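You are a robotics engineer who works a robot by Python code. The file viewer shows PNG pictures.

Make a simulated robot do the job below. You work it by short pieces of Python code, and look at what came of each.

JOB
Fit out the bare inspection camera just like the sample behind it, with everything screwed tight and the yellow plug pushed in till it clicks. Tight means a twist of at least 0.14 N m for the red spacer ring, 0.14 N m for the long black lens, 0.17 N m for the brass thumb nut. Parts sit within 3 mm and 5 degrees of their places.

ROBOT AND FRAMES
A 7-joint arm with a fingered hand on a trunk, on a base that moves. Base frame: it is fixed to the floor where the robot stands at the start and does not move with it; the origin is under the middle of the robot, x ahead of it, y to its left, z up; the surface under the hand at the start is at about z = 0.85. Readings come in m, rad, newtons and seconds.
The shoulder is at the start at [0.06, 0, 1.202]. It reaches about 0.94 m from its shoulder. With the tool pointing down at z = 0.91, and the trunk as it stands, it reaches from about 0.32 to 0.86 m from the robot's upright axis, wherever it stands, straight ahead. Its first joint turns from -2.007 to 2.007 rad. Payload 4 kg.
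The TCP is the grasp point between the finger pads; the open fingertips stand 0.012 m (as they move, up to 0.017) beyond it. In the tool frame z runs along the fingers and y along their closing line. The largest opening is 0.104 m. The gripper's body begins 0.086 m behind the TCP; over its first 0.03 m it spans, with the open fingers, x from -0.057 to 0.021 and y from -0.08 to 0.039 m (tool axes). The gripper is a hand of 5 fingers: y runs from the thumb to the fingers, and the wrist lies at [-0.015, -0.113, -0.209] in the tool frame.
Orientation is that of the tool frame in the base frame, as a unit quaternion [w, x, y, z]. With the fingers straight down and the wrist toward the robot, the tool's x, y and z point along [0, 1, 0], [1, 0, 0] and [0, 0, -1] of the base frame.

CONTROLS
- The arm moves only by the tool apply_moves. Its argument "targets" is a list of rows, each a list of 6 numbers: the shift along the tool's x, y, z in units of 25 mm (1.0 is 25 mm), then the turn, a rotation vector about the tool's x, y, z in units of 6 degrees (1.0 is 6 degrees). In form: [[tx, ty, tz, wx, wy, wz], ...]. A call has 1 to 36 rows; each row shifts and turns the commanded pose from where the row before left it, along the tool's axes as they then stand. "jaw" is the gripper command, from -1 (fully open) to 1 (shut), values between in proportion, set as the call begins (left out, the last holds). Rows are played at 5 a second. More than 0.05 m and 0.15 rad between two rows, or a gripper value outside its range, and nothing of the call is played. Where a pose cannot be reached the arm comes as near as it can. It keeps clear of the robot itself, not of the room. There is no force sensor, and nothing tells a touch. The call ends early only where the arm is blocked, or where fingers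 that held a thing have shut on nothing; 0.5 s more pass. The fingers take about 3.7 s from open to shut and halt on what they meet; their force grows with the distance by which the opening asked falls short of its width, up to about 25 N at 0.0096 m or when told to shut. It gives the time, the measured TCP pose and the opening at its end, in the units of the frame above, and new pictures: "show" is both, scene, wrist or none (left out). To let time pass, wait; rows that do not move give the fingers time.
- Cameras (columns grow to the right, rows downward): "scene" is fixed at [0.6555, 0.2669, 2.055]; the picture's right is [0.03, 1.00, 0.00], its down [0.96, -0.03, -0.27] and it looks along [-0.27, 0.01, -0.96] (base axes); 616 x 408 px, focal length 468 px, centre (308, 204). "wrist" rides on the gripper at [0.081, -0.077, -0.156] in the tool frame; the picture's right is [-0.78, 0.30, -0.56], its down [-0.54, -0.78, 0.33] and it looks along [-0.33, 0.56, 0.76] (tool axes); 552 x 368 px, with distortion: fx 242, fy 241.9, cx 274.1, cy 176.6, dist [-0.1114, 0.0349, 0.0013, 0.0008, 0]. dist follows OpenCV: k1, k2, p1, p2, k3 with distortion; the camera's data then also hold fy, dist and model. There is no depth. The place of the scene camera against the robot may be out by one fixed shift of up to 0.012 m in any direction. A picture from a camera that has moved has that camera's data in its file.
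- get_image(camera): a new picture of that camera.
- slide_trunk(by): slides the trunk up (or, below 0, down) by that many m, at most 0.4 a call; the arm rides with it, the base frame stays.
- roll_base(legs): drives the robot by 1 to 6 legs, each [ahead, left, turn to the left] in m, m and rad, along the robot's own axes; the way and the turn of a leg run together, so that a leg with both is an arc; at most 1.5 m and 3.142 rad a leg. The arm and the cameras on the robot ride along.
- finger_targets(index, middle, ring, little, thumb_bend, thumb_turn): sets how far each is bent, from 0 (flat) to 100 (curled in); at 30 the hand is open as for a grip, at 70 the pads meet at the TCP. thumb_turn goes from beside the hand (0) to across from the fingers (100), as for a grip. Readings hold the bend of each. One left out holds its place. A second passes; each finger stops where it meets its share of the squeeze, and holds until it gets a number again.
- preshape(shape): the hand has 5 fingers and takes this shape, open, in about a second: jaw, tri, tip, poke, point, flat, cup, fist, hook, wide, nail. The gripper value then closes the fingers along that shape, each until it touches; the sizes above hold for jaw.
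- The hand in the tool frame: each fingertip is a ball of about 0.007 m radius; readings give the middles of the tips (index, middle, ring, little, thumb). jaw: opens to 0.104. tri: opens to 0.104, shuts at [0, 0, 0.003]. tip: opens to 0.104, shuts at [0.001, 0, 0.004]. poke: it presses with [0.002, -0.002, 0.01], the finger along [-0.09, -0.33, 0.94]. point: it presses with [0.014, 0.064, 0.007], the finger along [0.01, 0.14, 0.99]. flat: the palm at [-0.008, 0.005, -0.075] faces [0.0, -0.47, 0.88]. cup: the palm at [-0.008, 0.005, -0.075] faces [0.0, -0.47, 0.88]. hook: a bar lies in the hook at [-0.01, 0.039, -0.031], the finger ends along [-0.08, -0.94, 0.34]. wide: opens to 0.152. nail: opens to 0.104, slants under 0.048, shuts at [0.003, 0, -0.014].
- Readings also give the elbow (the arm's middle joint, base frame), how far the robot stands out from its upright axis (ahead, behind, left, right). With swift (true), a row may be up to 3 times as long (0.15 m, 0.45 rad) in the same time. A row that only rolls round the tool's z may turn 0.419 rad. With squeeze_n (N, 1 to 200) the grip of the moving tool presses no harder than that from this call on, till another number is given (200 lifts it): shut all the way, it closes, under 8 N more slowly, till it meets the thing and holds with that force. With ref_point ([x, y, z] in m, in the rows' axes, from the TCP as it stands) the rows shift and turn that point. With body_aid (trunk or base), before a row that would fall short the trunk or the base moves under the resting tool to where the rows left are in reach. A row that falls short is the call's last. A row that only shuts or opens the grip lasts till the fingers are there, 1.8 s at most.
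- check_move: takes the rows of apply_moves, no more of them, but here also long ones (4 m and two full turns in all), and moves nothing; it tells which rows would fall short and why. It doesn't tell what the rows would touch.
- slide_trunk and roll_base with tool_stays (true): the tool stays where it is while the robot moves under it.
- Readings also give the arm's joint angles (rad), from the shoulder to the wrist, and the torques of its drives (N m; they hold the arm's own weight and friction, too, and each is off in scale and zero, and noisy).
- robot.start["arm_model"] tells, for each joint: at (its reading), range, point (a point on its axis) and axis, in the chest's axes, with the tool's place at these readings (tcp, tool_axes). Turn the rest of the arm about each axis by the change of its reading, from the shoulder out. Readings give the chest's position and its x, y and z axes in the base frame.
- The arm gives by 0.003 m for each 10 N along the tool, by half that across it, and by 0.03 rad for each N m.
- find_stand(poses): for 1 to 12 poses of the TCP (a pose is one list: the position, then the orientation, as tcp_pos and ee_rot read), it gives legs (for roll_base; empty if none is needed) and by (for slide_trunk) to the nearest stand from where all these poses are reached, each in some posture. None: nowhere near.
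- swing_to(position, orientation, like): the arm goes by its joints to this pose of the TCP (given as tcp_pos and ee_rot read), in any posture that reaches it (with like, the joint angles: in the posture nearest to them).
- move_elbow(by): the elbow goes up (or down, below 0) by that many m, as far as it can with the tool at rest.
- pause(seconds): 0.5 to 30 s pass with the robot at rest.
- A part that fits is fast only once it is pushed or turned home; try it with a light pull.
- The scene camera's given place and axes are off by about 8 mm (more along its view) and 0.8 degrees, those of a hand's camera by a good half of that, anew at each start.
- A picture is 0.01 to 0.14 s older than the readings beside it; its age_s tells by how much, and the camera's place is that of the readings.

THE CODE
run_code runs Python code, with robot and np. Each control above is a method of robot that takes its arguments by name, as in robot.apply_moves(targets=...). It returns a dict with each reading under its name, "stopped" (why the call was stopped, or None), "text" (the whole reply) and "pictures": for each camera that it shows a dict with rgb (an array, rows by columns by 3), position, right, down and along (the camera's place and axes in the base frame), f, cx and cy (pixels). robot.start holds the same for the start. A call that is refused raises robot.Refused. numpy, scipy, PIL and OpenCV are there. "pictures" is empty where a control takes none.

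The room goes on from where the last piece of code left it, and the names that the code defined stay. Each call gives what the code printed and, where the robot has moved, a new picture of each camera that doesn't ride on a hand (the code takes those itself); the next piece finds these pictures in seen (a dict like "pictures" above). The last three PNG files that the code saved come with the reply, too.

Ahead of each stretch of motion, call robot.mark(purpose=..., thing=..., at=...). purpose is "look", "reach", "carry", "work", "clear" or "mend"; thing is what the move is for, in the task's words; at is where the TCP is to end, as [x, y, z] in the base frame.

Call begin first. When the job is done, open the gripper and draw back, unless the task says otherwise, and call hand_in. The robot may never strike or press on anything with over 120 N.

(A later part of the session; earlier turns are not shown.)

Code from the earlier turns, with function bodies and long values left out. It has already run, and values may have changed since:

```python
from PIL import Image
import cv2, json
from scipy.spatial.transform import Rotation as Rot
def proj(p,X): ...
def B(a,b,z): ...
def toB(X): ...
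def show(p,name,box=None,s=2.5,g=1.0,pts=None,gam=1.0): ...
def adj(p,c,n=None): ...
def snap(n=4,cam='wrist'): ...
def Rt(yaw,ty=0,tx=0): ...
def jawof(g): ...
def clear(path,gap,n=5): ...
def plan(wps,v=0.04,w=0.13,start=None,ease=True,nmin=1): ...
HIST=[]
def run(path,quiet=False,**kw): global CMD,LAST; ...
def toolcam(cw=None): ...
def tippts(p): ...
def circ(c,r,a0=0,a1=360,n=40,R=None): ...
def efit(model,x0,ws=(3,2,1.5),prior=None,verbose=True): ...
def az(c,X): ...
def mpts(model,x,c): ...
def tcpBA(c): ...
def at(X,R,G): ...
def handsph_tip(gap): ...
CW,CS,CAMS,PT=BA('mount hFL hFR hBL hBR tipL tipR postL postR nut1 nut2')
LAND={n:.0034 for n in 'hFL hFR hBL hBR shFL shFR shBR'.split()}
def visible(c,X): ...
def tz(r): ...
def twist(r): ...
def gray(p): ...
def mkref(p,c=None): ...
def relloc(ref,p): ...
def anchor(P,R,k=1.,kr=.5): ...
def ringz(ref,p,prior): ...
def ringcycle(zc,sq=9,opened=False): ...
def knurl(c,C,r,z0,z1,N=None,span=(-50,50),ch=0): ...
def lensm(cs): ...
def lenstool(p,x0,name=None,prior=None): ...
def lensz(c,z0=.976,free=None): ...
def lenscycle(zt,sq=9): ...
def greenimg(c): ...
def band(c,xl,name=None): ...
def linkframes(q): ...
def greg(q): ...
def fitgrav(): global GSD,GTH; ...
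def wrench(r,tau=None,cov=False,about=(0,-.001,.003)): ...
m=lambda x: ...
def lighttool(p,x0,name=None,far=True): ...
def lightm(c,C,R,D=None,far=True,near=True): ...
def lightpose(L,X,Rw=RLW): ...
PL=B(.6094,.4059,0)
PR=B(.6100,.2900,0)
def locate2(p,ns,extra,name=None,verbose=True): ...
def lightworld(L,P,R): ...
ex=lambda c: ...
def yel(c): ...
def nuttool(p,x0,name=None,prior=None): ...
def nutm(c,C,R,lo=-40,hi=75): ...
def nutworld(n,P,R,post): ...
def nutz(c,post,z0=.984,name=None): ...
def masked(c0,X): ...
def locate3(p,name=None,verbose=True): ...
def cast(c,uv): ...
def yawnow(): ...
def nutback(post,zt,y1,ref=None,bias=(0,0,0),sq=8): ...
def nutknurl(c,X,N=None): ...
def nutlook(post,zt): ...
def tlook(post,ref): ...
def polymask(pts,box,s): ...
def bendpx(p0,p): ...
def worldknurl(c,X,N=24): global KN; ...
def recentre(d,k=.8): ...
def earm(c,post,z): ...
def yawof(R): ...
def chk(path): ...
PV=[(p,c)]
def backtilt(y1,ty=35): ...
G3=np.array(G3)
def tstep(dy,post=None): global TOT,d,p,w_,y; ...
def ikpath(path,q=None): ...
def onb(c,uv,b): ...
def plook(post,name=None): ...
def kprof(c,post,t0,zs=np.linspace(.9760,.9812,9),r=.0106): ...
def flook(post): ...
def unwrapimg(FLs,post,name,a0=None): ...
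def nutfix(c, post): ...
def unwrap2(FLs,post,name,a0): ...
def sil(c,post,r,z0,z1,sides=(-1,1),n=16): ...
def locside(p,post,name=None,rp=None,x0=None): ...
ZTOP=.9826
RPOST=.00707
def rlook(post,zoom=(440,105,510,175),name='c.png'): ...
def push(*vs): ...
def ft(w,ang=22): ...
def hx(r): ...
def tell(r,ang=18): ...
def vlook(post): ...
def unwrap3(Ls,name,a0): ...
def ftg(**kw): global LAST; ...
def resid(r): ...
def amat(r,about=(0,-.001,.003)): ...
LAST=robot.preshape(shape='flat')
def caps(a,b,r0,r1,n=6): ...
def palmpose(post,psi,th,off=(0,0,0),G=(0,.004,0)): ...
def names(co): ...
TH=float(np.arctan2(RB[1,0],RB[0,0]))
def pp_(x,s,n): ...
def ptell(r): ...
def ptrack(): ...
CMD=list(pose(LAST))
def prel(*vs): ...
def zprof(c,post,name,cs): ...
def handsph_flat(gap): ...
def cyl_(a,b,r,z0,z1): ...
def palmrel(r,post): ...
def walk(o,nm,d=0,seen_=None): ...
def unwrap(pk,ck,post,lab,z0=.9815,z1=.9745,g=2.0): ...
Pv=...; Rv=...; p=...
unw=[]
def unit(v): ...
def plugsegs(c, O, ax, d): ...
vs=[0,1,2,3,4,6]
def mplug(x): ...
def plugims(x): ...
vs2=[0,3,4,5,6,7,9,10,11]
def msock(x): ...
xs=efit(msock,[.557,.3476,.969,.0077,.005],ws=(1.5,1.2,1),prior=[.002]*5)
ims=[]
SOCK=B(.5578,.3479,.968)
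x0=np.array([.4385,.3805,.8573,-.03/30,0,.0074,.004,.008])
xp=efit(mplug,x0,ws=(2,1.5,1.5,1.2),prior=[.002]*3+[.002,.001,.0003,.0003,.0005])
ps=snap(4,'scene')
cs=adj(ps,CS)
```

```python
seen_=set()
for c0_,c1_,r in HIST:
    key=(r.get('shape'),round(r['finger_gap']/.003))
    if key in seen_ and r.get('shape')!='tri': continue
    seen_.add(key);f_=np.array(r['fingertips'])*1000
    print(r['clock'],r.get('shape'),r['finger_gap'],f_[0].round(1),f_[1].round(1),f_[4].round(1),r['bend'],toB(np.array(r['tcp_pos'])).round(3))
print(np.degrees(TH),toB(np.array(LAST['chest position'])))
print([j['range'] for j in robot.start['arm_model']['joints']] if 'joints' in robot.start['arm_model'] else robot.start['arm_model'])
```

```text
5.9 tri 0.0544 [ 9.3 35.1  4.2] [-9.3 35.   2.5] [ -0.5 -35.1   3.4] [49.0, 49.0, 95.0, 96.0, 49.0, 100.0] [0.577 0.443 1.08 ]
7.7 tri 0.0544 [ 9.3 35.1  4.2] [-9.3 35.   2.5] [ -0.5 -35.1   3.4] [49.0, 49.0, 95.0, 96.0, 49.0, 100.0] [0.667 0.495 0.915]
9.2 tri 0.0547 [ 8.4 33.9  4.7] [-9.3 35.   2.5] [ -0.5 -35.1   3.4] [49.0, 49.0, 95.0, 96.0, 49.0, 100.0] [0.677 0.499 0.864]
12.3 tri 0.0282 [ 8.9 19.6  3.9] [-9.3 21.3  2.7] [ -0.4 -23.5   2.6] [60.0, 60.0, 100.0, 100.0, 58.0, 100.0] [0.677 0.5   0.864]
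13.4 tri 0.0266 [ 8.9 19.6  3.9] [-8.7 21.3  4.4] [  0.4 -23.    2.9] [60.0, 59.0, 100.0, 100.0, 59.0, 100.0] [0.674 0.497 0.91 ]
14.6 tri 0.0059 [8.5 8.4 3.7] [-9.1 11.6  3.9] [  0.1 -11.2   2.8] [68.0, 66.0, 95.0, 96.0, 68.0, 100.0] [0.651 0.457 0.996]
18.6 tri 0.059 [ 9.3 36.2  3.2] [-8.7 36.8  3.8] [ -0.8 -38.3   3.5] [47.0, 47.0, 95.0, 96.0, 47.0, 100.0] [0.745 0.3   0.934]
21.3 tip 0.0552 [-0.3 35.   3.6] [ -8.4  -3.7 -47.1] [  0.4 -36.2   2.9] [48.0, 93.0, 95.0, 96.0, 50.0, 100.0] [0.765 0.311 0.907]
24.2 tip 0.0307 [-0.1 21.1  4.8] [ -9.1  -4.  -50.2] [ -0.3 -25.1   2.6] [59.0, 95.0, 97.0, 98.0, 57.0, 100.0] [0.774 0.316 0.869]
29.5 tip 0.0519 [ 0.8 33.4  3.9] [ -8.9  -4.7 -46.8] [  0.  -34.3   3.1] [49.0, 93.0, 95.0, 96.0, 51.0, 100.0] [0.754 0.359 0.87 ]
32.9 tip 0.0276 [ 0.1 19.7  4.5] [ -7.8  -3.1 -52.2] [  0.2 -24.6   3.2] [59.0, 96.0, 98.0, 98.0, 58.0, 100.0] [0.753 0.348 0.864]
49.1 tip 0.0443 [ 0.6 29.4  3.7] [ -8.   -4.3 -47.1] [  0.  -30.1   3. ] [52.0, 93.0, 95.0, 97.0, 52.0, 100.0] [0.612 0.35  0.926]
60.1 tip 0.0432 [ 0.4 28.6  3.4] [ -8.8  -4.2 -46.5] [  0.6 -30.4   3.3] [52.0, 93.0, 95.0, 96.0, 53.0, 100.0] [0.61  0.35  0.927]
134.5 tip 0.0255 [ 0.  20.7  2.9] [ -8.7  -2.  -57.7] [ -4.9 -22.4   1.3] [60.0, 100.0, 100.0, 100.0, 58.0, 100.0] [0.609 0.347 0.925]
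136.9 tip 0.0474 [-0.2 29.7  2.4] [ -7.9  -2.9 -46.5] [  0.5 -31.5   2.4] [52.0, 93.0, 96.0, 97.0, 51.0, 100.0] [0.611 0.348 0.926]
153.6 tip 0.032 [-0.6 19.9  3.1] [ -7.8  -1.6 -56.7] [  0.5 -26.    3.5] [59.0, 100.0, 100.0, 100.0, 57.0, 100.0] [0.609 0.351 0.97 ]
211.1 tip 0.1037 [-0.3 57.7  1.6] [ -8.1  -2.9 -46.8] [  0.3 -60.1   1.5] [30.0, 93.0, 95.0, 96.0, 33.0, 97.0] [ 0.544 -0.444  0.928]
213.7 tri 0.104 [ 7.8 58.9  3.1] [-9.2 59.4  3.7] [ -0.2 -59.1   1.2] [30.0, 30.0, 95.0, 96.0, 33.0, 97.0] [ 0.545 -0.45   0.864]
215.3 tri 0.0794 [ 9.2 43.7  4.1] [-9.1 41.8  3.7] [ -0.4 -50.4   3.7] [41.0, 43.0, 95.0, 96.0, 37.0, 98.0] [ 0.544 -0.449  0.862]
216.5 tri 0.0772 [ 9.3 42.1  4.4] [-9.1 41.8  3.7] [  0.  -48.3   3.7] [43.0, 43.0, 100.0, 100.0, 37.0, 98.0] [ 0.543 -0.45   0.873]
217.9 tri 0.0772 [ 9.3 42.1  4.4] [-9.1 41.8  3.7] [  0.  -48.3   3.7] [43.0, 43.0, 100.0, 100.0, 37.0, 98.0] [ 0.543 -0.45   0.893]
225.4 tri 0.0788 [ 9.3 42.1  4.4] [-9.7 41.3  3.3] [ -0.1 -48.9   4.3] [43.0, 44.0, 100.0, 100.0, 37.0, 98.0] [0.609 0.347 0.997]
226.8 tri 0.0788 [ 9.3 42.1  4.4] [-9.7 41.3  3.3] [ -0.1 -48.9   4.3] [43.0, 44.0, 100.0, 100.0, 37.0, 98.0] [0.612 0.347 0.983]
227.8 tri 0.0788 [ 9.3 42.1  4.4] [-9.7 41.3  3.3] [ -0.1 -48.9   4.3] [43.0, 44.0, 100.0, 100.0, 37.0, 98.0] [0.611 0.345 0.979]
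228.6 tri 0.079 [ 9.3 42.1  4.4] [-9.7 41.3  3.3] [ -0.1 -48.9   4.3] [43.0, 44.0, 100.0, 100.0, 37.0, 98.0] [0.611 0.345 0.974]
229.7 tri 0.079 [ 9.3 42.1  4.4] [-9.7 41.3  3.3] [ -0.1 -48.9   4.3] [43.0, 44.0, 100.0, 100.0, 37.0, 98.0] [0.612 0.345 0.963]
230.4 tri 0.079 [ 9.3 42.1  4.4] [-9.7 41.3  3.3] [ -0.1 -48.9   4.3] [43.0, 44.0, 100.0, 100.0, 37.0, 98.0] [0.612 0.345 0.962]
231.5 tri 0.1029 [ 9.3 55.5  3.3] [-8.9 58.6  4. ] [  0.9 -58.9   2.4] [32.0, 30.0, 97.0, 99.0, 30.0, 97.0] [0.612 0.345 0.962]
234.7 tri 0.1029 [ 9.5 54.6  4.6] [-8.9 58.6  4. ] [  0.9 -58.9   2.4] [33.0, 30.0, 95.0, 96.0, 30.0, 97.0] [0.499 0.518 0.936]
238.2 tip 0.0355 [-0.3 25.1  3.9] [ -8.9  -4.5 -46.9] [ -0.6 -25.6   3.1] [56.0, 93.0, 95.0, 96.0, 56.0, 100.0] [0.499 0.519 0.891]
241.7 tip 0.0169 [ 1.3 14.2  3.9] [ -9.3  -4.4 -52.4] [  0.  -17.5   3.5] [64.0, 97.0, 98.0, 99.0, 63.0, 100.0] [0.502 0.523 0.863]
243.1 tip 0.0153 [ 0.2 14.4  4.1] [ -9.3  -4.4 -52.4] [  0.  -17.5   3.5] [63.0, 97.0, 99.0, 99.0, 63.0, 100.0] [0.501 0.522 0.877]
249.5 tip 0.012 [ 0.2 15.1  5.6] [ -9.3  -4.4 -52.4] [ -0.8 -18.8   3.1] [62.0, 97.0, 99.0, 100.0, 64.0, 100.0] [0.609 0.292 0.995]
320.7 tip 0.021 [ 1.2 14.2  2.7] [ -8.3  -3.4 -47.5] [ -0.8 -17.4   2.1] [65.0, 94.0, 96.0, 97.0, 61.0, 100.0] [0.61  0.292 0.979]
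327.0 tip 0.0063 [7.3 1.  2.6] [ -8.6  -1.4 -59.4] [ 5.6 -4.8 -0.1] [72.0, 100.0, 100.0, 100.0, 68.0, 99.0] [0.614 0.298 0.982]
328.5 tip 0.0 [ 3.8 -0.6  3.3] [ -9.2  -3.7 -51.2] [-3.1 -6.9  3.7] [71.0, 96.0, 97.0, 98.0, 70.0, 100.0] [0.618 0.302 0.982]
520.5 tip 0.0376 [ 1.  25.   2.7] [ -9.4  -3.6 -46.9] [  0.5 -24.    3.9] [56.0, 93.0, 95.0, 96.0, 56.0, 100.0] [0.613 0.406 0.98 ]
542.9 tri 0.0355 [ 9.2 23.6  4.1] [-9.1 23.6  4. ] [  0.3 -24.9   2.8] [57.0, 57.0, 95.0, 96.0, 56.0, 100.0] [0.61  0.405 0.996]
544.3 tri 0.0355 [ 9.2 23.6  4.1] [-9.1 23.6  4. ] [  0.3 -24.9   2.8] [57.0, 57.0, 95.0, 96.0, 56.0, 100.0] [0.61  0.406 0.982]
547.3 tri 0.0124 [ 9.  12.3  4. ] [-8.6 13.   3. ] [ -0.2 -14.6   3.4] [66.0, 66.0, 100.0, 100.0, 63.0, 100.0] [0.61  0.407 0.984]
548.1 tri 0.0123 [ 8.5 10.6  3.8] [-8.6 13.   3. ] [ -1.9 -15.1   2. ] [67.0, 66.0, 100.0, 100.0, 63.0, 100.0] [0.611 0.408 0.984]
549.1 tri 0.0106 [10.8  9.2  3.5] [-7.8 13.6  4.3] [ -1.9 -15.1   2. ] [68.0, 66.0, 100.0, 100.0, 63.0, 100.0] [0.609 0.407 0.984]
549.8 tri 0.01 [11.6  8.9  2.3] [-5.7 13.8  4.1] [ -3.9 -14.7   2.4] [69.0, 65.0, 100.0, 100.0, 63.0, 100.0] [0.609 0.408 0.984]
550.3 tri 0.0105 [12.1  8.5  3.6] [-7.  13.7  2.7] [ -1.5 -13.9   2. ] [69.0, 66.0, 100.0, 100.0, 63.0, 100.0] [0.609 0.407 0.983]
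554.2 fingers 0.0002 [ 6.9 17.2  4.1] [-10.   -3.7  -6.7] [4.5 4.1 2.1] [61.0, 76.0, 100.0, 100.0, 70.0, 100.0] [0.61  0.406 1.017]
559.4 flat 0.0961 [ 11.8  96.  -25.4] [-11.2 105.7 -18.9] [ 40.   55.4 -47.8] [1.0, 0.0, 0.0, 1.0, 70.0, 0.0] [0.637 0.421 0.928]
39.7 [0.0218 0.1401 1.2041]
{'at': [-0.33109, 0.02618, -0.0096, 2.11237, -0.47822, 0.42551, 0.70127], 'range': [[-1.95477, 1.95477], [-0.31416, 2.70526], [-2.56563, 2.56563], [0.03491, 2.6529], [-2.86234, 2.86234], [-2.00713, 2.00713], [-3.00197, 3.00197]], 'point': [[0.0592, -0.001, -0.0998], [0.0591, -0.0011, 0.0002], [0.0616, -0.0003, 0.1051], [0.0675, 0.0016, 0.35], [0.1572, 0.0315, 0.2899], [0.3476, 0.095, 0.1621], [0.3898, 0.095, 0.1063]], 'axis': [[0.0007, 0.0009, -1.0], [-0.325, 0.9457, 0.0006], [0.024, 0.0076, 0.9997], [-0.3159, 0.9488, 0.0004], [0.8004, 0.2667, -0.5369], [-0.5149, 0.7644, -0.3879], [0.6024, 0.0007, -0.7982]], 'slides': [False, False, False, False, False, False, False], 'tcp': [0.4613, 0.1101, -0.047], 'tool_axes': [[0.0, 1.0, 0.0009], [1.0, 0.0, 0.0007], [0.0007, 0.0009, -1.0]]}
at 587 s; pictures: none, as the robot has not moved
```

```python
handsph=handsph_tip
PO=B(.4392,.3805,.8572);PAX=unit(B(-.036,1,0));GL=.017
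PG=PO-GL*PAX
for t0 in(-10,-15,-20):
    Rp=Rt(2,t0);pk_=at(PG+[0,0,.0015],Rp,G3);print('pick',t0,(Rp.T@PAX).round(3));clear([pk_],.026,2)
pre=at(PG+[0,0,.03],Rt(2,-15),G3)
way=plan([at(B(.55,.35,1.03),Rt(2,-25,-35),G3),pre],v=.03,w=.14)
print(Rot.from_matrix(Rt(0,-40).T@CMD[1]).as_rotvec(degrees=True))
q0=ikpath(way)[-1];print(q0.round(2))
for yw in(0,15,30,45,60):
    for t1 in(70,80,90):
        ins=at(SOCK+[0,0,GL],Rt(yw,t1),G3)
        pa=plan([at(B(.48,.35,.97),Rt(yw/3,t1*.55),G3),at(SOCK+[0,0,.04],Rt(yw,t1),G3),ins],start=pre,v=.02,w=.1);Q=ikpath(pa,q0)
        print(yw,t1,Q[-1].round(2),'max step',np.abs(np.diff(Q,axis=0)).max().round(2),'min|q6|',np.abs(Q[:,5]).min().round(2));clear([ins],.014,2)
```

```text
pick -10 [ 0.985 -0.001  0.174]
  clear table (0.0013, 0, [0.0, 0.02, 0.004])
  clear sock (0.0669, 0, [-0.012, 0.026, -0.075])
pick -15 [ 0.966 -0.001  0.259]
  clear table (0.0013, 0, [0.0, 0.02, 0.004])
  clear sock (0.0674, 0, [-0.012, 0.026, -0.075])
pick -20 [ 0.94  -0.001  0.342]
  clear table (0.0013, 0, [0.0, 0.02, 0.004])
  clear sock (0.0686, 0, [0.011, 0.028, -0.066])
[-28.1063  -0.      -0.    ]
[-0.28  0.84  0.1   2.23  0.23 -0.63  0.28]
0 70 [-1.36  1.83 -1.51  1.32  0.49  1.05  0.2 ] max step 0.52 min|q6| 0.18
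  clear nutL (0.005, 0, [0.008, 0.032, -0.048])
  clear lens (0.0088, 0, [0.002, 0.023, -0.007])
0 80 [-1.34  1.92 -1.55  1.23  0.42  1.14  0.19] max step 0.47 min|q6| 0.1
  clear nutL (-0.0009, 0, [0.008, 0.032, -0.048])
  clear lens (0.0072, 0, [0.003, 0.026, -0.012])
0 90 [-1.31  2.11 -1.75  1.15  0.54  1.26  0.07] max step 0.72 min|q6| 0.02
  clear nutL (-0.0012, 0, [0.008, 0.032, -0.048])
  clear ears (0.0013, 0, [0.008, 0.032, -0.048])
15 70 [-1.52  1.86 -1.48  1.56  0.6   0.71  0.04] max step 0.37 min|q6| 0.13
  clear light (0.0099, 0, [0.0, 0.014, 0.004])
  clear sock (0.0099, 0, [0.0, 0.014, 0.004])
15 80 [-1.52  1.99 -1.53  1.49  0.53  0.8   0.08] max step 0.39 min|q6| 0.09
  clear light (0.0085, 0, [0.004, 0.031, -0.021])
  clear nutL (0.0091, 0, [0.006, 0.036, -0.03])
15 90 [-1.52  2.07 -1.53  1.42  0.4   0.87  0.14] max step 0.36 min|q6| 0.13
  clear light (0.0041, 0, [0.005, 0.034, -0.025])
  clear ears (0.008, 0, [0.006, 0.036, -0.03])
30 70 [-1.63  1.88 -1.42  1.78  0.91  0.38 -0.3 ] max step 0.37 min|q6| 0.04
  clear light (0.0099, 0, [0.0, 0.014, 0.004])
  clear sock (0.0099, 0, [0.0, 0.014, 0.004])
30 80 [-1.66  2.01 -1.44  1.72  0.67  0.45 -0.07] max step 0.47 min|q6| 0.18
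  clear light (0.009, 0, [0.002, 0.023, -0.007])
  clear sock (0.0097, 0, [0.001, 0.018, -0.0])
30 90 [-1.69  2.2  -1.51  1.66  0.63  0.56 -0.  ] max step 0.4 min|q6| 0.08
  clear light (0.0069, 0, [0.003, 0.026, -0.012])
  clear sock (0.009, 0, [0.001, 0.018, -0.0])
45 70 [-1.55  1.51 -1.11  1.96  0.92 -0.24 -0.64] max step 0.37 min|q6| 0.01
  clear sock (0.0099, 0, [0.0, -0.014, 0.004])
  clear light (0.01, 0, [0.0, 0.014, 0.004])
45 80 [-1.71  1.91 -1.28  1.91  0.84 -0.01 -0.32] max step 0.3 min|q6| 0.01
  clear sock (0.0099, 0, [0.0, -0.014, 0.004])
  clear light (0.0101, 0, [0.0, 0.016, 0.002])
45 90 [-1.81  2.23 -1.38  1.85  0.83  0.18 -0.15] max step 0.42 min|q6| 0.14
  clear light (0.0093, 0, [0.001, 0.019, -0.003])
  clear sock (0.0097, 0, [0.0, 0.016, 0.002])
60 70 [-1.26  1.19 -0.79  2.1   0.56 -0.81 -0.73] max step 0.28 min|q6| 0.03
  clear sock (0.01, 0, [0.0, -0.014, 0.004])
  clear light (0.0109, 0, [0.0, 0.014, 0.004])
60 80 [-1.49  1.53 -0.96  2.06  0.75 -0.71 -0.6 ] max step 0.29 min|q6| 0.05
  clear sock (0.01, 0, [0.0, -0.014, 0.004])
  clear light (0.0109, 0, [0.0, 0.014, 0.004])
60 90 [-1.4   1.5  -0.81  2.01  0.99 -0.94 -0.94] max step 0.47 min|q6| 0.1
  clear sock (0.0096, 0, [0.0, -0.016, -0.001])
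  clear light (0.011, 0, [0.0, 0.014, 0.004])
at 587 s; pictures: none, as the robot has not moved
```

```python
anchor(Pv,Rv,1,.5)
Rp=Rt(2,-20)
w1=at(B(.485,.358,.995),Rt(2,-26,-8),G3);pre=at(PG+[0,0,.024],Rp,G3)
pa=plan([at(B(.57,.347,1.01),Rt(1,-34,-20),G3),w1],v=.035);pb=plan([at(PG+B(.012,-.003,.08),Rt(2,-22,-2),G3),pre],start=w1,v=.012)
handsph=handsph_flat;clear(pa,.1,3);handsph=handsph_tip;clear([w1]+pb,.104,3);print(len(pa),len(pb));chk(pa+pb)
robot.mark(purpose='reach',thing='yellow plug',at=[float(x) for x in at(PG,Rp,G3)[0]])
r=run(pa,quiet=True)
LAST=robot.preshape(shape='tip')
r=run(pb,jaw=jawof(.028))
p=snap(4);show(p,'w.png',s=2,g=1.3,pts=np.vstack([proj(adj(p,CW),s_) for s_ in plugsegs(adj(p,CW),PO,PAX,(.0071,.026,.0034,.0097))]))
```

```text
clear nutR (0.0364, 5, [-0.032, 0.098, -0.024])
  clear lens (0.0411, 5, [-0.011, 0.105, -0.019])
  clear light (0.0422, 5, [-0.032, 0.098, -0.024])
  clear sock (0.0101, 4, [0.002, 0.068, -0.007])
  clear table (0.0238, 12, [0.0, 0.059, 0.004])
  clear light (0.0317, 3, [0.002, 0.068, -0.007])
6 12
every row is in reach
fingertips at the last pose, as now bent (base frame): [[0.178, 0.628, 0.912], [0.198, 0.62, 0.898], [0.206, 0.598, 0.896], [0.206, 0.564, 0.899], [0.135, 0.615, 0.942]]
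t 592.6 stop None tcpB [0.4424 0.3649 0.8849] err mm [1.8 2.6 0.3] rot deg [0.16 0.06 0.13] gap 0.0263
   tips [[-0.0004, 0.0212, 0.0033], [-0.0081, -0.0037, -0.0473], [-0.0005, -0.0217, 0.0025]] q [-0.271, 0.883, 0.051, 2.227, 0.028, -0.693, 0.487] tau [-0.93, -12.96, 0.72, -1.74, 0.09, -1.04, -0.03] cz 1.2042
at 593 s; pictures: scene, w.png
```

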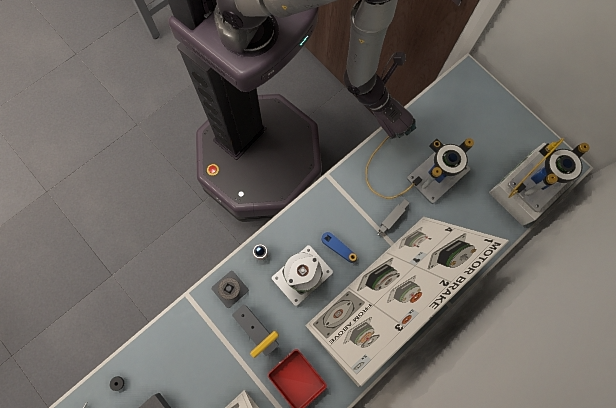

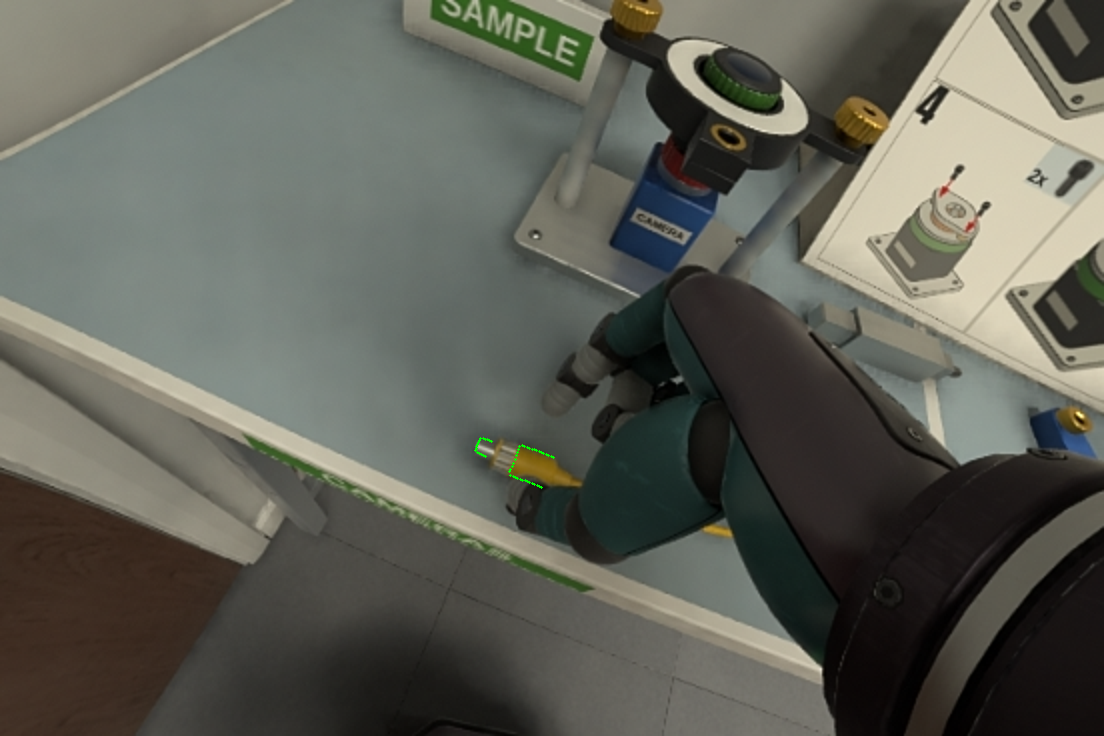

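```python
DP=(.0071,.026,.0034,.0097)
def locgen(p,extra=None,x1=(),pr1=(),name=None,box=None,s=3,ws=(3,2,1.5,1.2),ns=None,skip=()):
    c0=adj(p,CW);ns=[n for n in('hFL','hBL','hFR','hBR') if visible(c0,PT[n])] if ns is None else ns
    aL=az(c0,PL);aR=az(c0,PR)
    S=dict(hole=[circ(PT[n]-[0,0,.0003],LAND[n],n=16) for n in ns],pl=sil(c0,PL,RPOST,.875,.945),sock=[circ(SOCK,.0078,n=20)],nr=[circ(PR+[0,0,ZTOP],.0107,aR+110,aR+250,12)])
    segs=[s_ for k_,v_ in S.items() if k_ not in skip for s_ in v_]
    def m(x):
        c=adj(p,CW,x[:6]);return [(c,s_) for s_ in segs]+([(c,s_) for s_ in extra(c,x[6:])] if extra else [])
    x=efit(m,np.r_[np.zeros(6),x1],ws=ws,prior=[.0015]*3+[.003]*3+list(pr1));c=adj(p,CW,x[:6])
    if name: show(p,name,box,s,g=1.5,pts=mpts(m,x,c))
    P,R=tcpBA(c);print('   off cmd mm',(toB(P-CMD[0])*1000).round(1),np.degrees(toB(Rot.from_matrix(R@CMD[1].T).as_rotvec())).round(2))
    return c,P,R,x[6:]
c,Pv,Rv,x1=locgen(p,lambda c,x:plugsegs(c,B(x[0],x[1],.8572),unit(B(x[2]*30,1,0)),(x[3],.026,x[4],x[5])),[.4392,.3805,-.0012,.0071,.0034,.0097],[.003,.003,.003,.0005,.0005,.001],name='w.png',box=(200,0,470,280),s=3.5,ns=['hFL'])
PO=B(x1[0],x1[1],.8572);PAX=unit(B(x1[2]*30,1,0));PG=PO-GL*PAX
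print('grip point from pinch centre (B)',(toB(PG-(Pv+Rv@G3))*1000).round(1),'axis in tool',(Rv.T@PAX).round(3),wrench(LAST))
show(p,'a.png',(225,185,305,275),10,g=1.6,pts=np.vstack([proj(c,s_) for s_ in plugsegs(c,PO,PAX,(x1[3],.026,x1[4],x1[5]))]+[tippts(p)]))
```

```text
fit [ 0.0011 -0.0006  0.      0.0001 -0.0015 -0.0001  0.4394  0.3807 -0.0031  0.0064  0.0034  0.009 ] rms 0.38 129
   off cmd mm [0.9 1.6 0.7] [0.11 0.07 0.09]
grip point from pinch centre (B) [  0.2  -1.3 -24.7] axis in tool [ 0.938 -0.056  0.343] [-0.     0.6    0.6   -0.047 -0.01   0.027]
at 593 s; pictures: w.png, a.png
```

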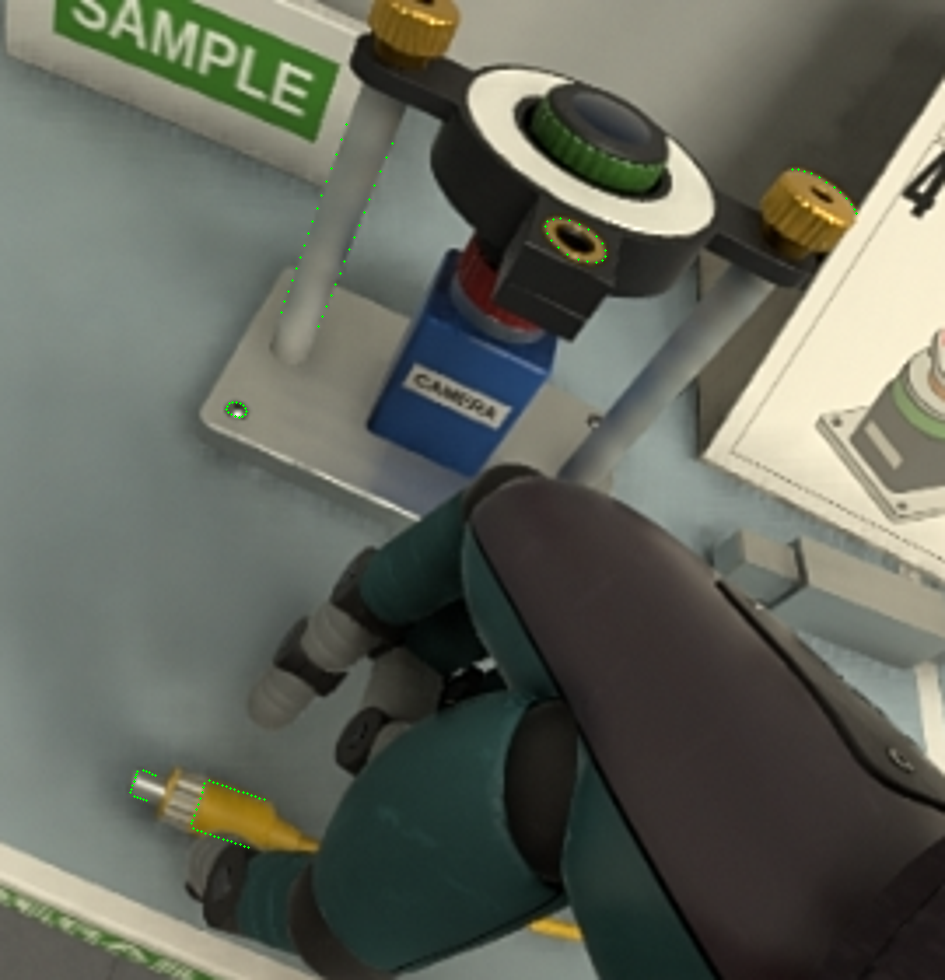

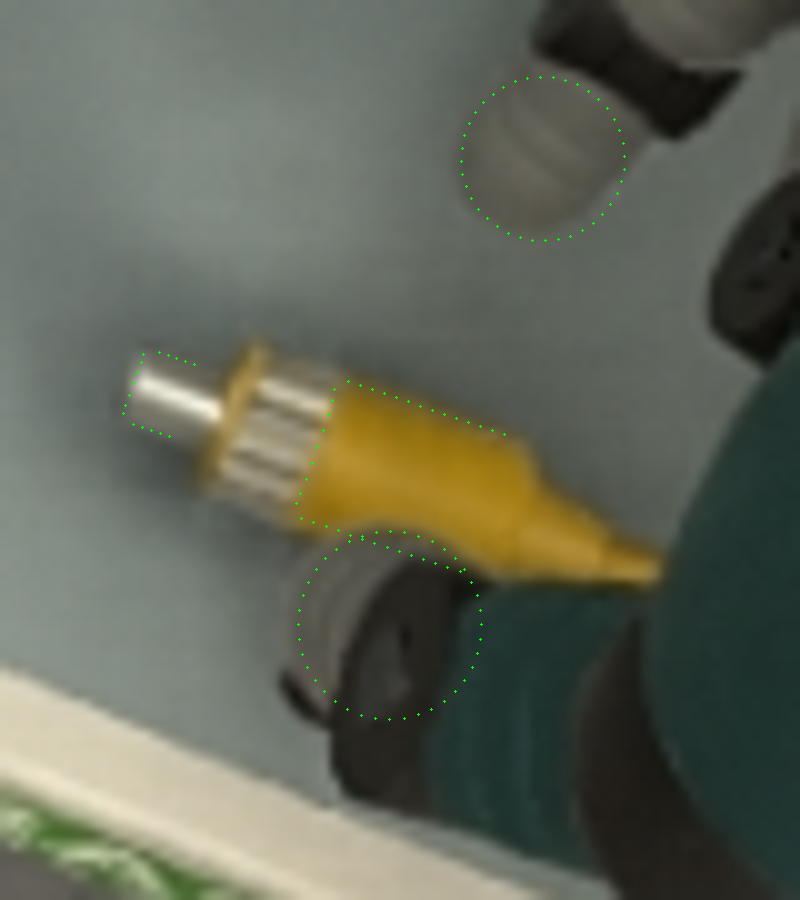

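```python
PO=B(.4392,.3806,.8572);PAX=unit(B(-.04,1,0));PG=PO-GL*PAX
anchor(Pv,Rv,.7,.5);w0=wrench(LAST)
pref=mkref(p,c)
r=run(plan([at(PG+[0,0,.0008],Rp,G3)],v=.008));print(wrench(LAST)-w0)
p=snap(4);c,res=relloc(pref,p);Pv,Rv=tcpBA(c);f_=np.array(LAST['fingertips'])
print(res,'grip point from pinch centre (B)',(toB(PG-(Pv+Rv@G3))*1000).round(1),'tips',toB(Pv+f_[[0,4]]@Rv.T).round(4))
show(p,'a.png',(225,175,305,275),9,g=1.6,pts=np.vstack([proj(c,s_) for s_ in plugsegs(c,PO,PAX,DP)]+[tippts(p)]))
```

```text
t 593.8 stop None tcpB [0.441  0.3613 0.8626] err mm [ 0.3 -1.1  1.2] rot deg [0.16 0.06 0.13] gap 0.0261
   tips [[-0.0004, 0.0212, 0.0033], [-0.0081, -0.0037, -0.0473], [-0.0005, -0.0217, 0.0025]] q [-0.265, 0.963, 0.049, 2.201, 0.017, -0.745, 0.487] tau [-0.15, -11.44, 0.96, -0.8, -0.11, -0.39, -0.09] cz 1.2035
[ 0.6   -0.2    4.2    0.083  0.016 -0.058]
1.1773443038130296 grip point from pinch centre (B) [ 0.2  0.7 -3. ] tips [[0.4616 0.3632 0.8603]
 [0.4188 0.3613 0.8611]]
at 594 s; pictures: scene, a.png
```

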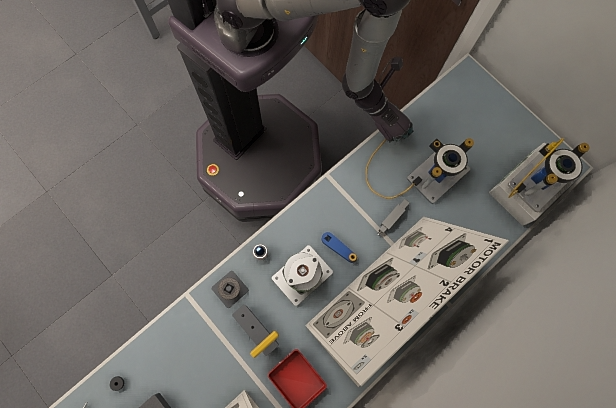

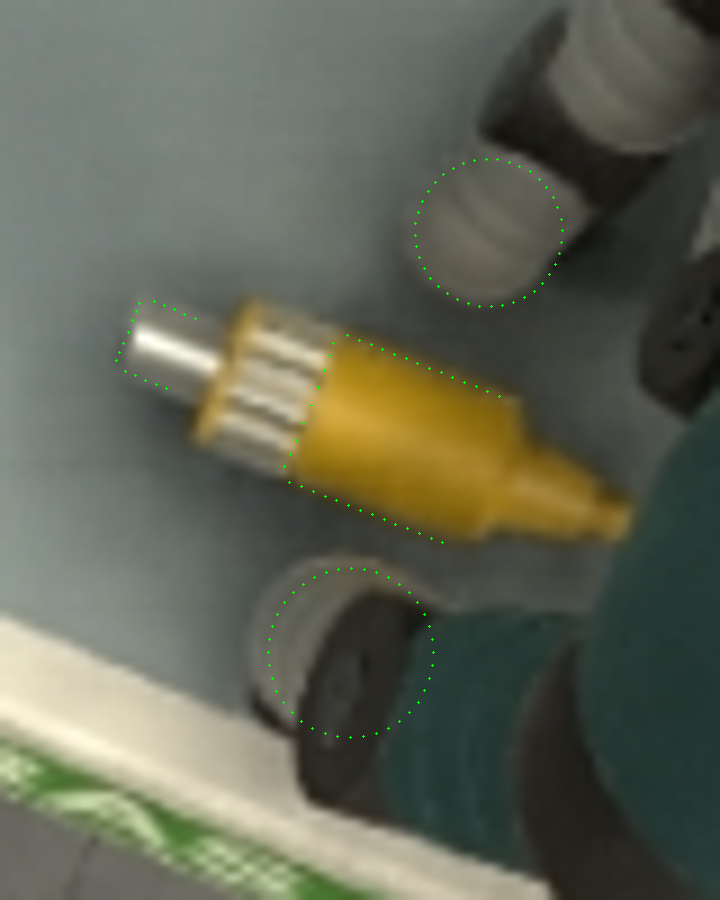

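```python
c,Pv,Rv,x1=locgen(p,lambda c,x:plugsegs(c,B(x[0],x[1],.8572),unit(B(x[2]*30,1,0)),(x[3],.026,x[4],x[5])),[.4392,.3805,-.0012,.0069,.0034,.0093],[.001,.001,.003,.0005,.0005,.001],name='w.png',box=(200,0,470,280),s=3.5,ns=['hFL'])
DP=(x1[3],.026,x1[4],x1[5]);PO=B(x1[0],x1[1],.8572);PAX=unit(B(x1[2]*30,1,0));PG=PO-GL*PAX
print('grip point from pinch centre (B)',(toB(PG-(Pv+Rv@G3))*1000).round(1),'in tool',(Rv.T@(PG-Pv)*1000).round(1),(Rv.T@PAX).round(3))
tgt=(CMD[0]+[0,0,.0008],CMD[1])
r=run([tgt]*8,jaw=1,squeeze_n=5);print(wrench(LAST)-w0)
p=snap(4);show(p,'a.png',(225,175,305,275),9,g=1.6,pts=tippts(p))
```

```text
fit [ 0.0004  0.0005 -0.0008  0.0004 -0.003  -0.0001  0.4392  0.3807 -0.0018  0.0069  0.0008  0.0091] rms 0.52 138
   off cmd mm [-0.4 -0.5  2.2] [ 0.08  0.13 -0.01]
grip point from pinch centre (B) [ 0.6  0.6 -3. ] in tool [-0.5 -0.1  6.6] [ 0.939 -0.018  0.343]
t 596.9 stop None tcpB [0.441  0.3615 0.8614] err mm [ 0.3 -0.9 -0.8] rot deg [-0.05 -0.04  0.11] gap 0.0076
   tips [[0.0007, 0.0075, 0.0043], [-0.009, -0.0022, -0.0562], [0.0013, -0.0168, 0.0025]] q [-0.264, 0.962, 0.049, 2.203, 0.017, -0.745, 0.487] tau [-0.72, -12.41, 0.9, -1.08, 0.05, -0.66, -0.04] cz 1.2034
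[0.5   0.    2.6   0.042 0.003 0.016]
at 597 s; pictures: scene, w.png, a.png
```

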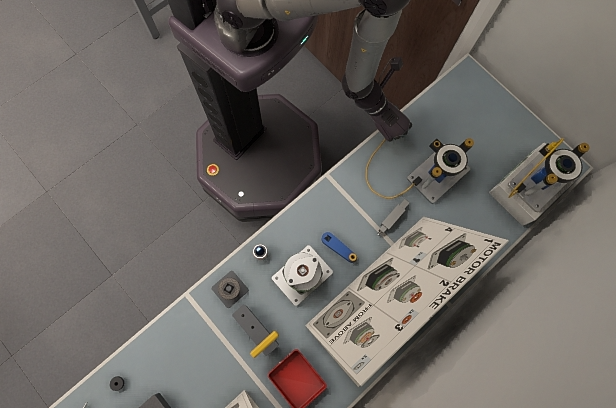

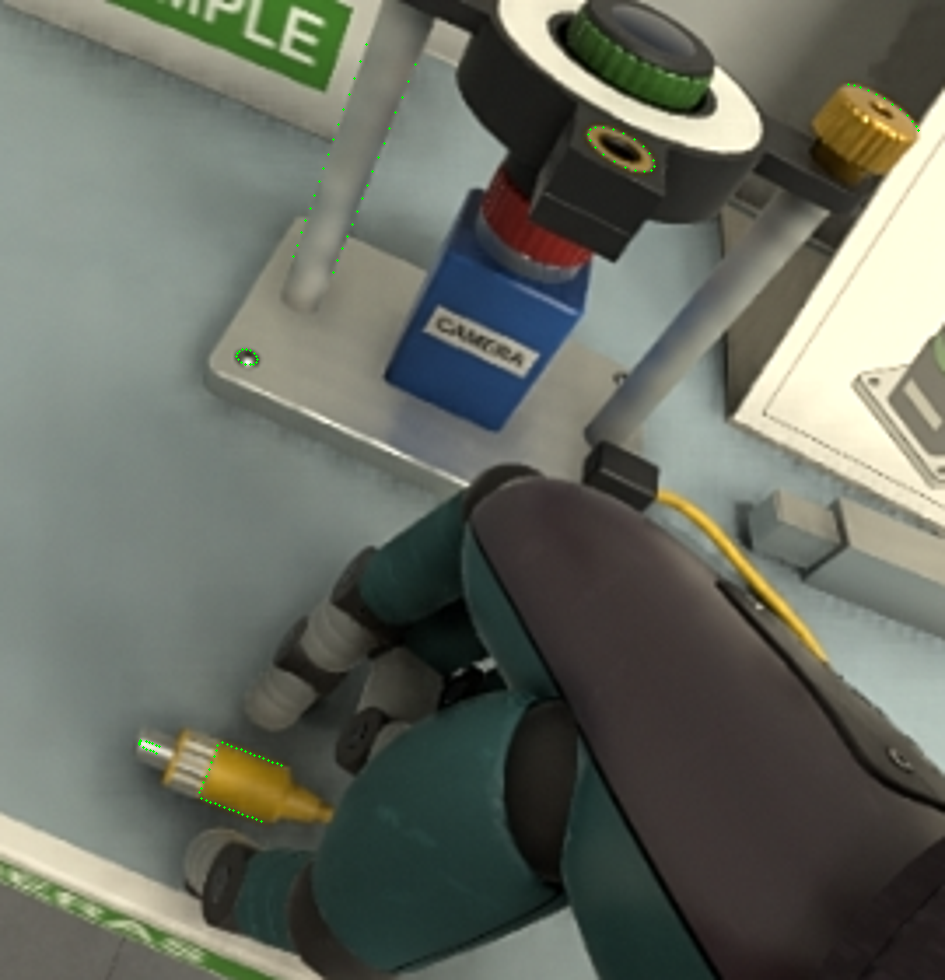

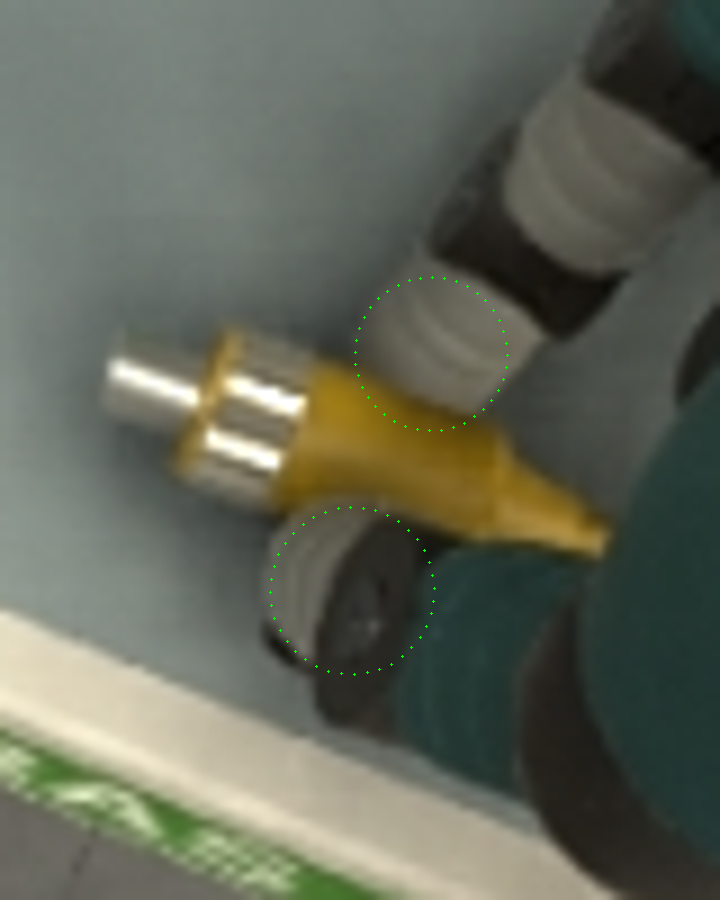

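```python
pgr=p;cgr,Pg,Rg,_=locgen(p,ns=['hFL'])
def plugall(c,O,ax):
    v=c['position']-O;al=v@ax;e1=unit(v-al*ax);e2=np.cross(ax,e1);S={}
    ln=lambda r0,r1,t0,t1,sg,n: O+np.outer(sg*np.linspace(r0,r1,n),e2)+np.outer(np.linspace(t0,t1,n),ax)
    ar=lambda r,t,a0,a1,n: O+t*ax+r*(np.outer(np.cos(np.radians(np.linspace(a0,a1,n))),e1)+np.outer(np.sin(np.radians(np.linspace(a0,a1,n))),e2))
    for sg,nm in((-1,'m'),(1,'p')):
        S['pin'+nm]=ln(.0034,.0034,.003,.008,sg,6);S['col'+nm]=ln(.0072,.0072,-.007,-.0015,sg,6);S['bod'+nm]=ln(.0069,.0069,-.025,-.009,sg,12);S['rel'+nm]=ln(.0038,.0025,-.028,-.035,sg,7)
    S['tip']=ar(.0032,.0093,-60,60,7) if al<0.009 else ar(.0032,.0093,120,240,7)
    S['band']=ar(.007,-.0078,-50,50,9);S['front']=ar(.007,0,-70,70,12);S['rear']=ar(.0069,-.026,0,360,24);S['end']=ar(.0023,-.036,0,360,10)
    return S
def mtab(x):
    S=plugall(cgr,B(x[0],x[1],.857),unit(B(x[2]*30,1,0)));return [(cgr,S[k]) for k in('colm','colp','relm','relp','tip','band')]
xg=efit(mtab,[.435,.381,0],ws=(2,1.5,1.2),prior=[.003]*3)
show(p,'b.png',(225,175,305,275),9,g=1.6,pts=proj(cgr,np.vstack(list(plugall(cgr,B(xg[0],xg[1],.857),unit(B(xg[2]*30,1,0))).values()))))
OT=Rg.T@(B(xg[0],xg[1],.857)-Pg);AT=Rg.T@unit(B(xg[2]*30,1,0));print('in tool',OT*1000,AT,(OT-GL*AT)*1000)
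robot.mark(purpose='carry',thing='yellow plug',at=[float(x) for x in at(SOCK+[0,0,GL],Rt(18,70),G3)[0]])
r=run(plan([(CMD[0]+[0,0,.032],CMD[1])],v=.008))
p=snap(4);show(p,'a.png',(225,175,305,275),9,g=1.6,pts=proj(toolcam(),np.vstack(list(plugall(toolcam(),OT,AT).values()))))
```

```text
fit [ 0.0003  0.0007 -0.0011  0.     -0.0037 -0.    ] rms 0.33 68
   off cmd mm [-1.1 -0.9  1.5] [0.07 0.22 0.  ]
fit [0.4357 0.3806 0.0001] rms 0.47 36
in tool [15.7706 -3.1825 12.8928] [0.9386 0.0374 0.343 ] [-0.1855 -3.8183  7.062 ]
t 598.5 stop None tcpB [0.4416 0.3629 0.8936] err mm [ 0.8  0.5 -0.6] rot deg [-0.05 -0.04  0.11] gap 0.0069
   tips [[0.002, 0.0082, 0.0037], [-0.0091, -0.0035, -0.0539], [0.0013, -0.0168, 0.0025]] q [-0.264, 0.852, 0.054, 2.243, 0.026, -0.675, 0.483] tau [-0.81, -13.53, 0.81, -1.37, 0.03, -0.88, 0.01] cz 1.2033
at 599 s; pictures: scene, b.png, a.png
```

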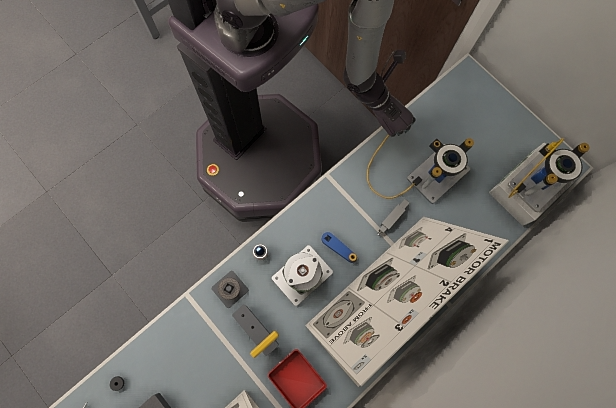

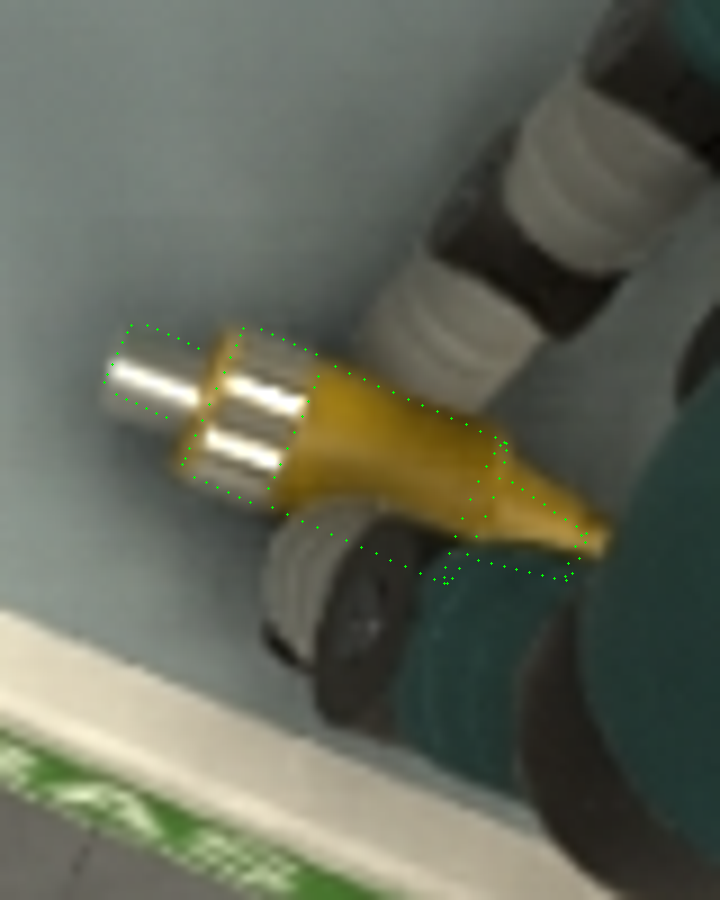

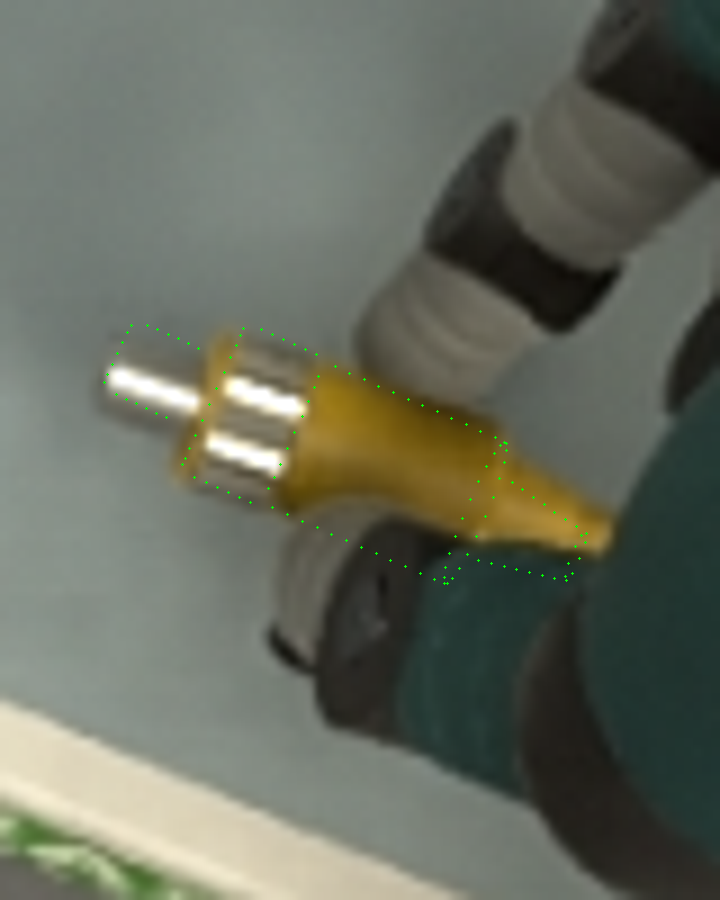

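```python
S_=plugall(toolcam(),OT,AT);print({k:proj(toolcam(),S_[k]).mean(0).round(0).tolist() for k in('relm','relp')})
UP='m' if proj(toolcam(),S_['relm'])[0,1]<proj(toolcam(),S_['relp'])[0,1] else 'p'
KEYS=('colm','colp','rel'+UP,'bod'+UP,'tip','band')
def mtab(x):
    S=plugall(cgr,B(x[0],x[1],.857),unit(B(x[2]*30,1,0)));return [(cgr,S[k]) for k in KEYS]
xg=efit(mtab,[.435,.3815,-.002],ws=(1.5,1.2,1.),prior=[.003]*3)
show(pgr,'b.png',(225,175,305,275),9,g=1.6,pts=proj(cgr,np.vstack(list(plugall(cgr,B(xg[0],xg[1],.857),unit(B(xg[2]*30,1,0))).values()))))
OT=Rg.T@(B(xg[0],xg[1],.857)-Pg);AT=Rg.T@unit(B(xg[2]*30,1,0));GT=OT-GL*AT;print('in tool',OT*1000,AT,GT*1000)
mid=at(B(.485,.355,.985),Rt(4,36),GT);top=at(SOCK+[0,0,GL+.0093+.018],Rt(16,70),GT)
pa=plan([at(B(.452,.361,.935),Rt(2,2),GT),mid],v=.014,w=.09);pb=plan([at(B(.53,.35,1.015),Rt(10,58),GT),top],start=mid,v=.012,w=.08)
Q=ikpath(pa+pb);print(Q[::2].round(2));chk(pa+pb);clear(pa+pb,.014,4)
r=run(pa)
p=snap(4);show(p,'a.png',(225,175,305,275),9,g=1.6,pts=proj(toolcam(),np.vstack(list(plugall(toolcam(),OT,AT).values()))));show(p,'w.png',s=2,g=1.3)
```

```text
{'relm': [282.0, 238.0], 'relp': [285.0, 231.0]}
fit [ 0.4352  0.3807 -0.0026] rms 0.37 47
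in tool [15.9211 -3.7207 12.95  ] [ 0.9383 -0.0429  0.3432] [-0.0297 -2.9906  7.1156]
[[-0.33  0.81  0.02  2.24  0.11 -0.61  0.44]
 [-0.61  0.71 -0.18  2.2   0.41 -0.39  0.23]
 [-1.01  0.74 -0.56  2.14  0.75 -0.15 -0.01]
 [-1.38  0.97 -0.98  2.05  0.89  0.16 -0.05]
 [-1.52  1.18 -1.18  1.95  0.81  0.4   0.05]
 [-1.56  1.33 -1.28  1.85  0.7   0.56  0.12]
 [-1.56  1.38 -1.31  1.81  0.65  0.61  0.13]
 [-1.55  1.46 -1.36  1.73  0.57  0.67  0.12]
 [-1.53  1.55 -1.39  1.66  0.5   0.7   0.11]
 [-1.52  1.64 -1.41  1.62  0.44  0.68  0.1 ]
 [-1.51  1.72 -1.42  1.59  0.41  0.66  0.1 ]]
every row is in reach
fingertips at the last pose, as now bent (base frame): [[0.21, 0.635, 1.01], [0.162, 0.654, 1.04], [0.159, 0.654, 1.058], [0.158, 0.653, 1.071], [0.196, 0.615, 1.011]]
  clear nutL (0.0309, 20, [0.006, 0.036, -0.03])
  clear lens (0.0358, 20, [0.0, 0.016, 0.002])
  clear sock (0.0377, 12, [0.002, 0.023, -0.007])
  clear light (0.0383, 20, [0.0, 0.014, 0.004])
t 601.7 stop None tcpB [0.4878 0.3584 0.9888] err mm [ 0.1 -1.1 -1.9] rot deg [-0.38 -0.05 -0.18] gap 0.0056
   tips [[0.001, 0.0094, 0.0039], [-0.0091, -0.0035, -0.0539], [0.002, -0.016, 0.0041]] q [-1.546, 1.328, -1.265, 1.831, 0.611, 0.567, 0.182] tau [-0.19, -13.4, -6.79, -1.87, -0.5, -0.5, -0.06] cz 1.2043
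at 602 s; pictures: scene, b.png, a.png, w.png
```

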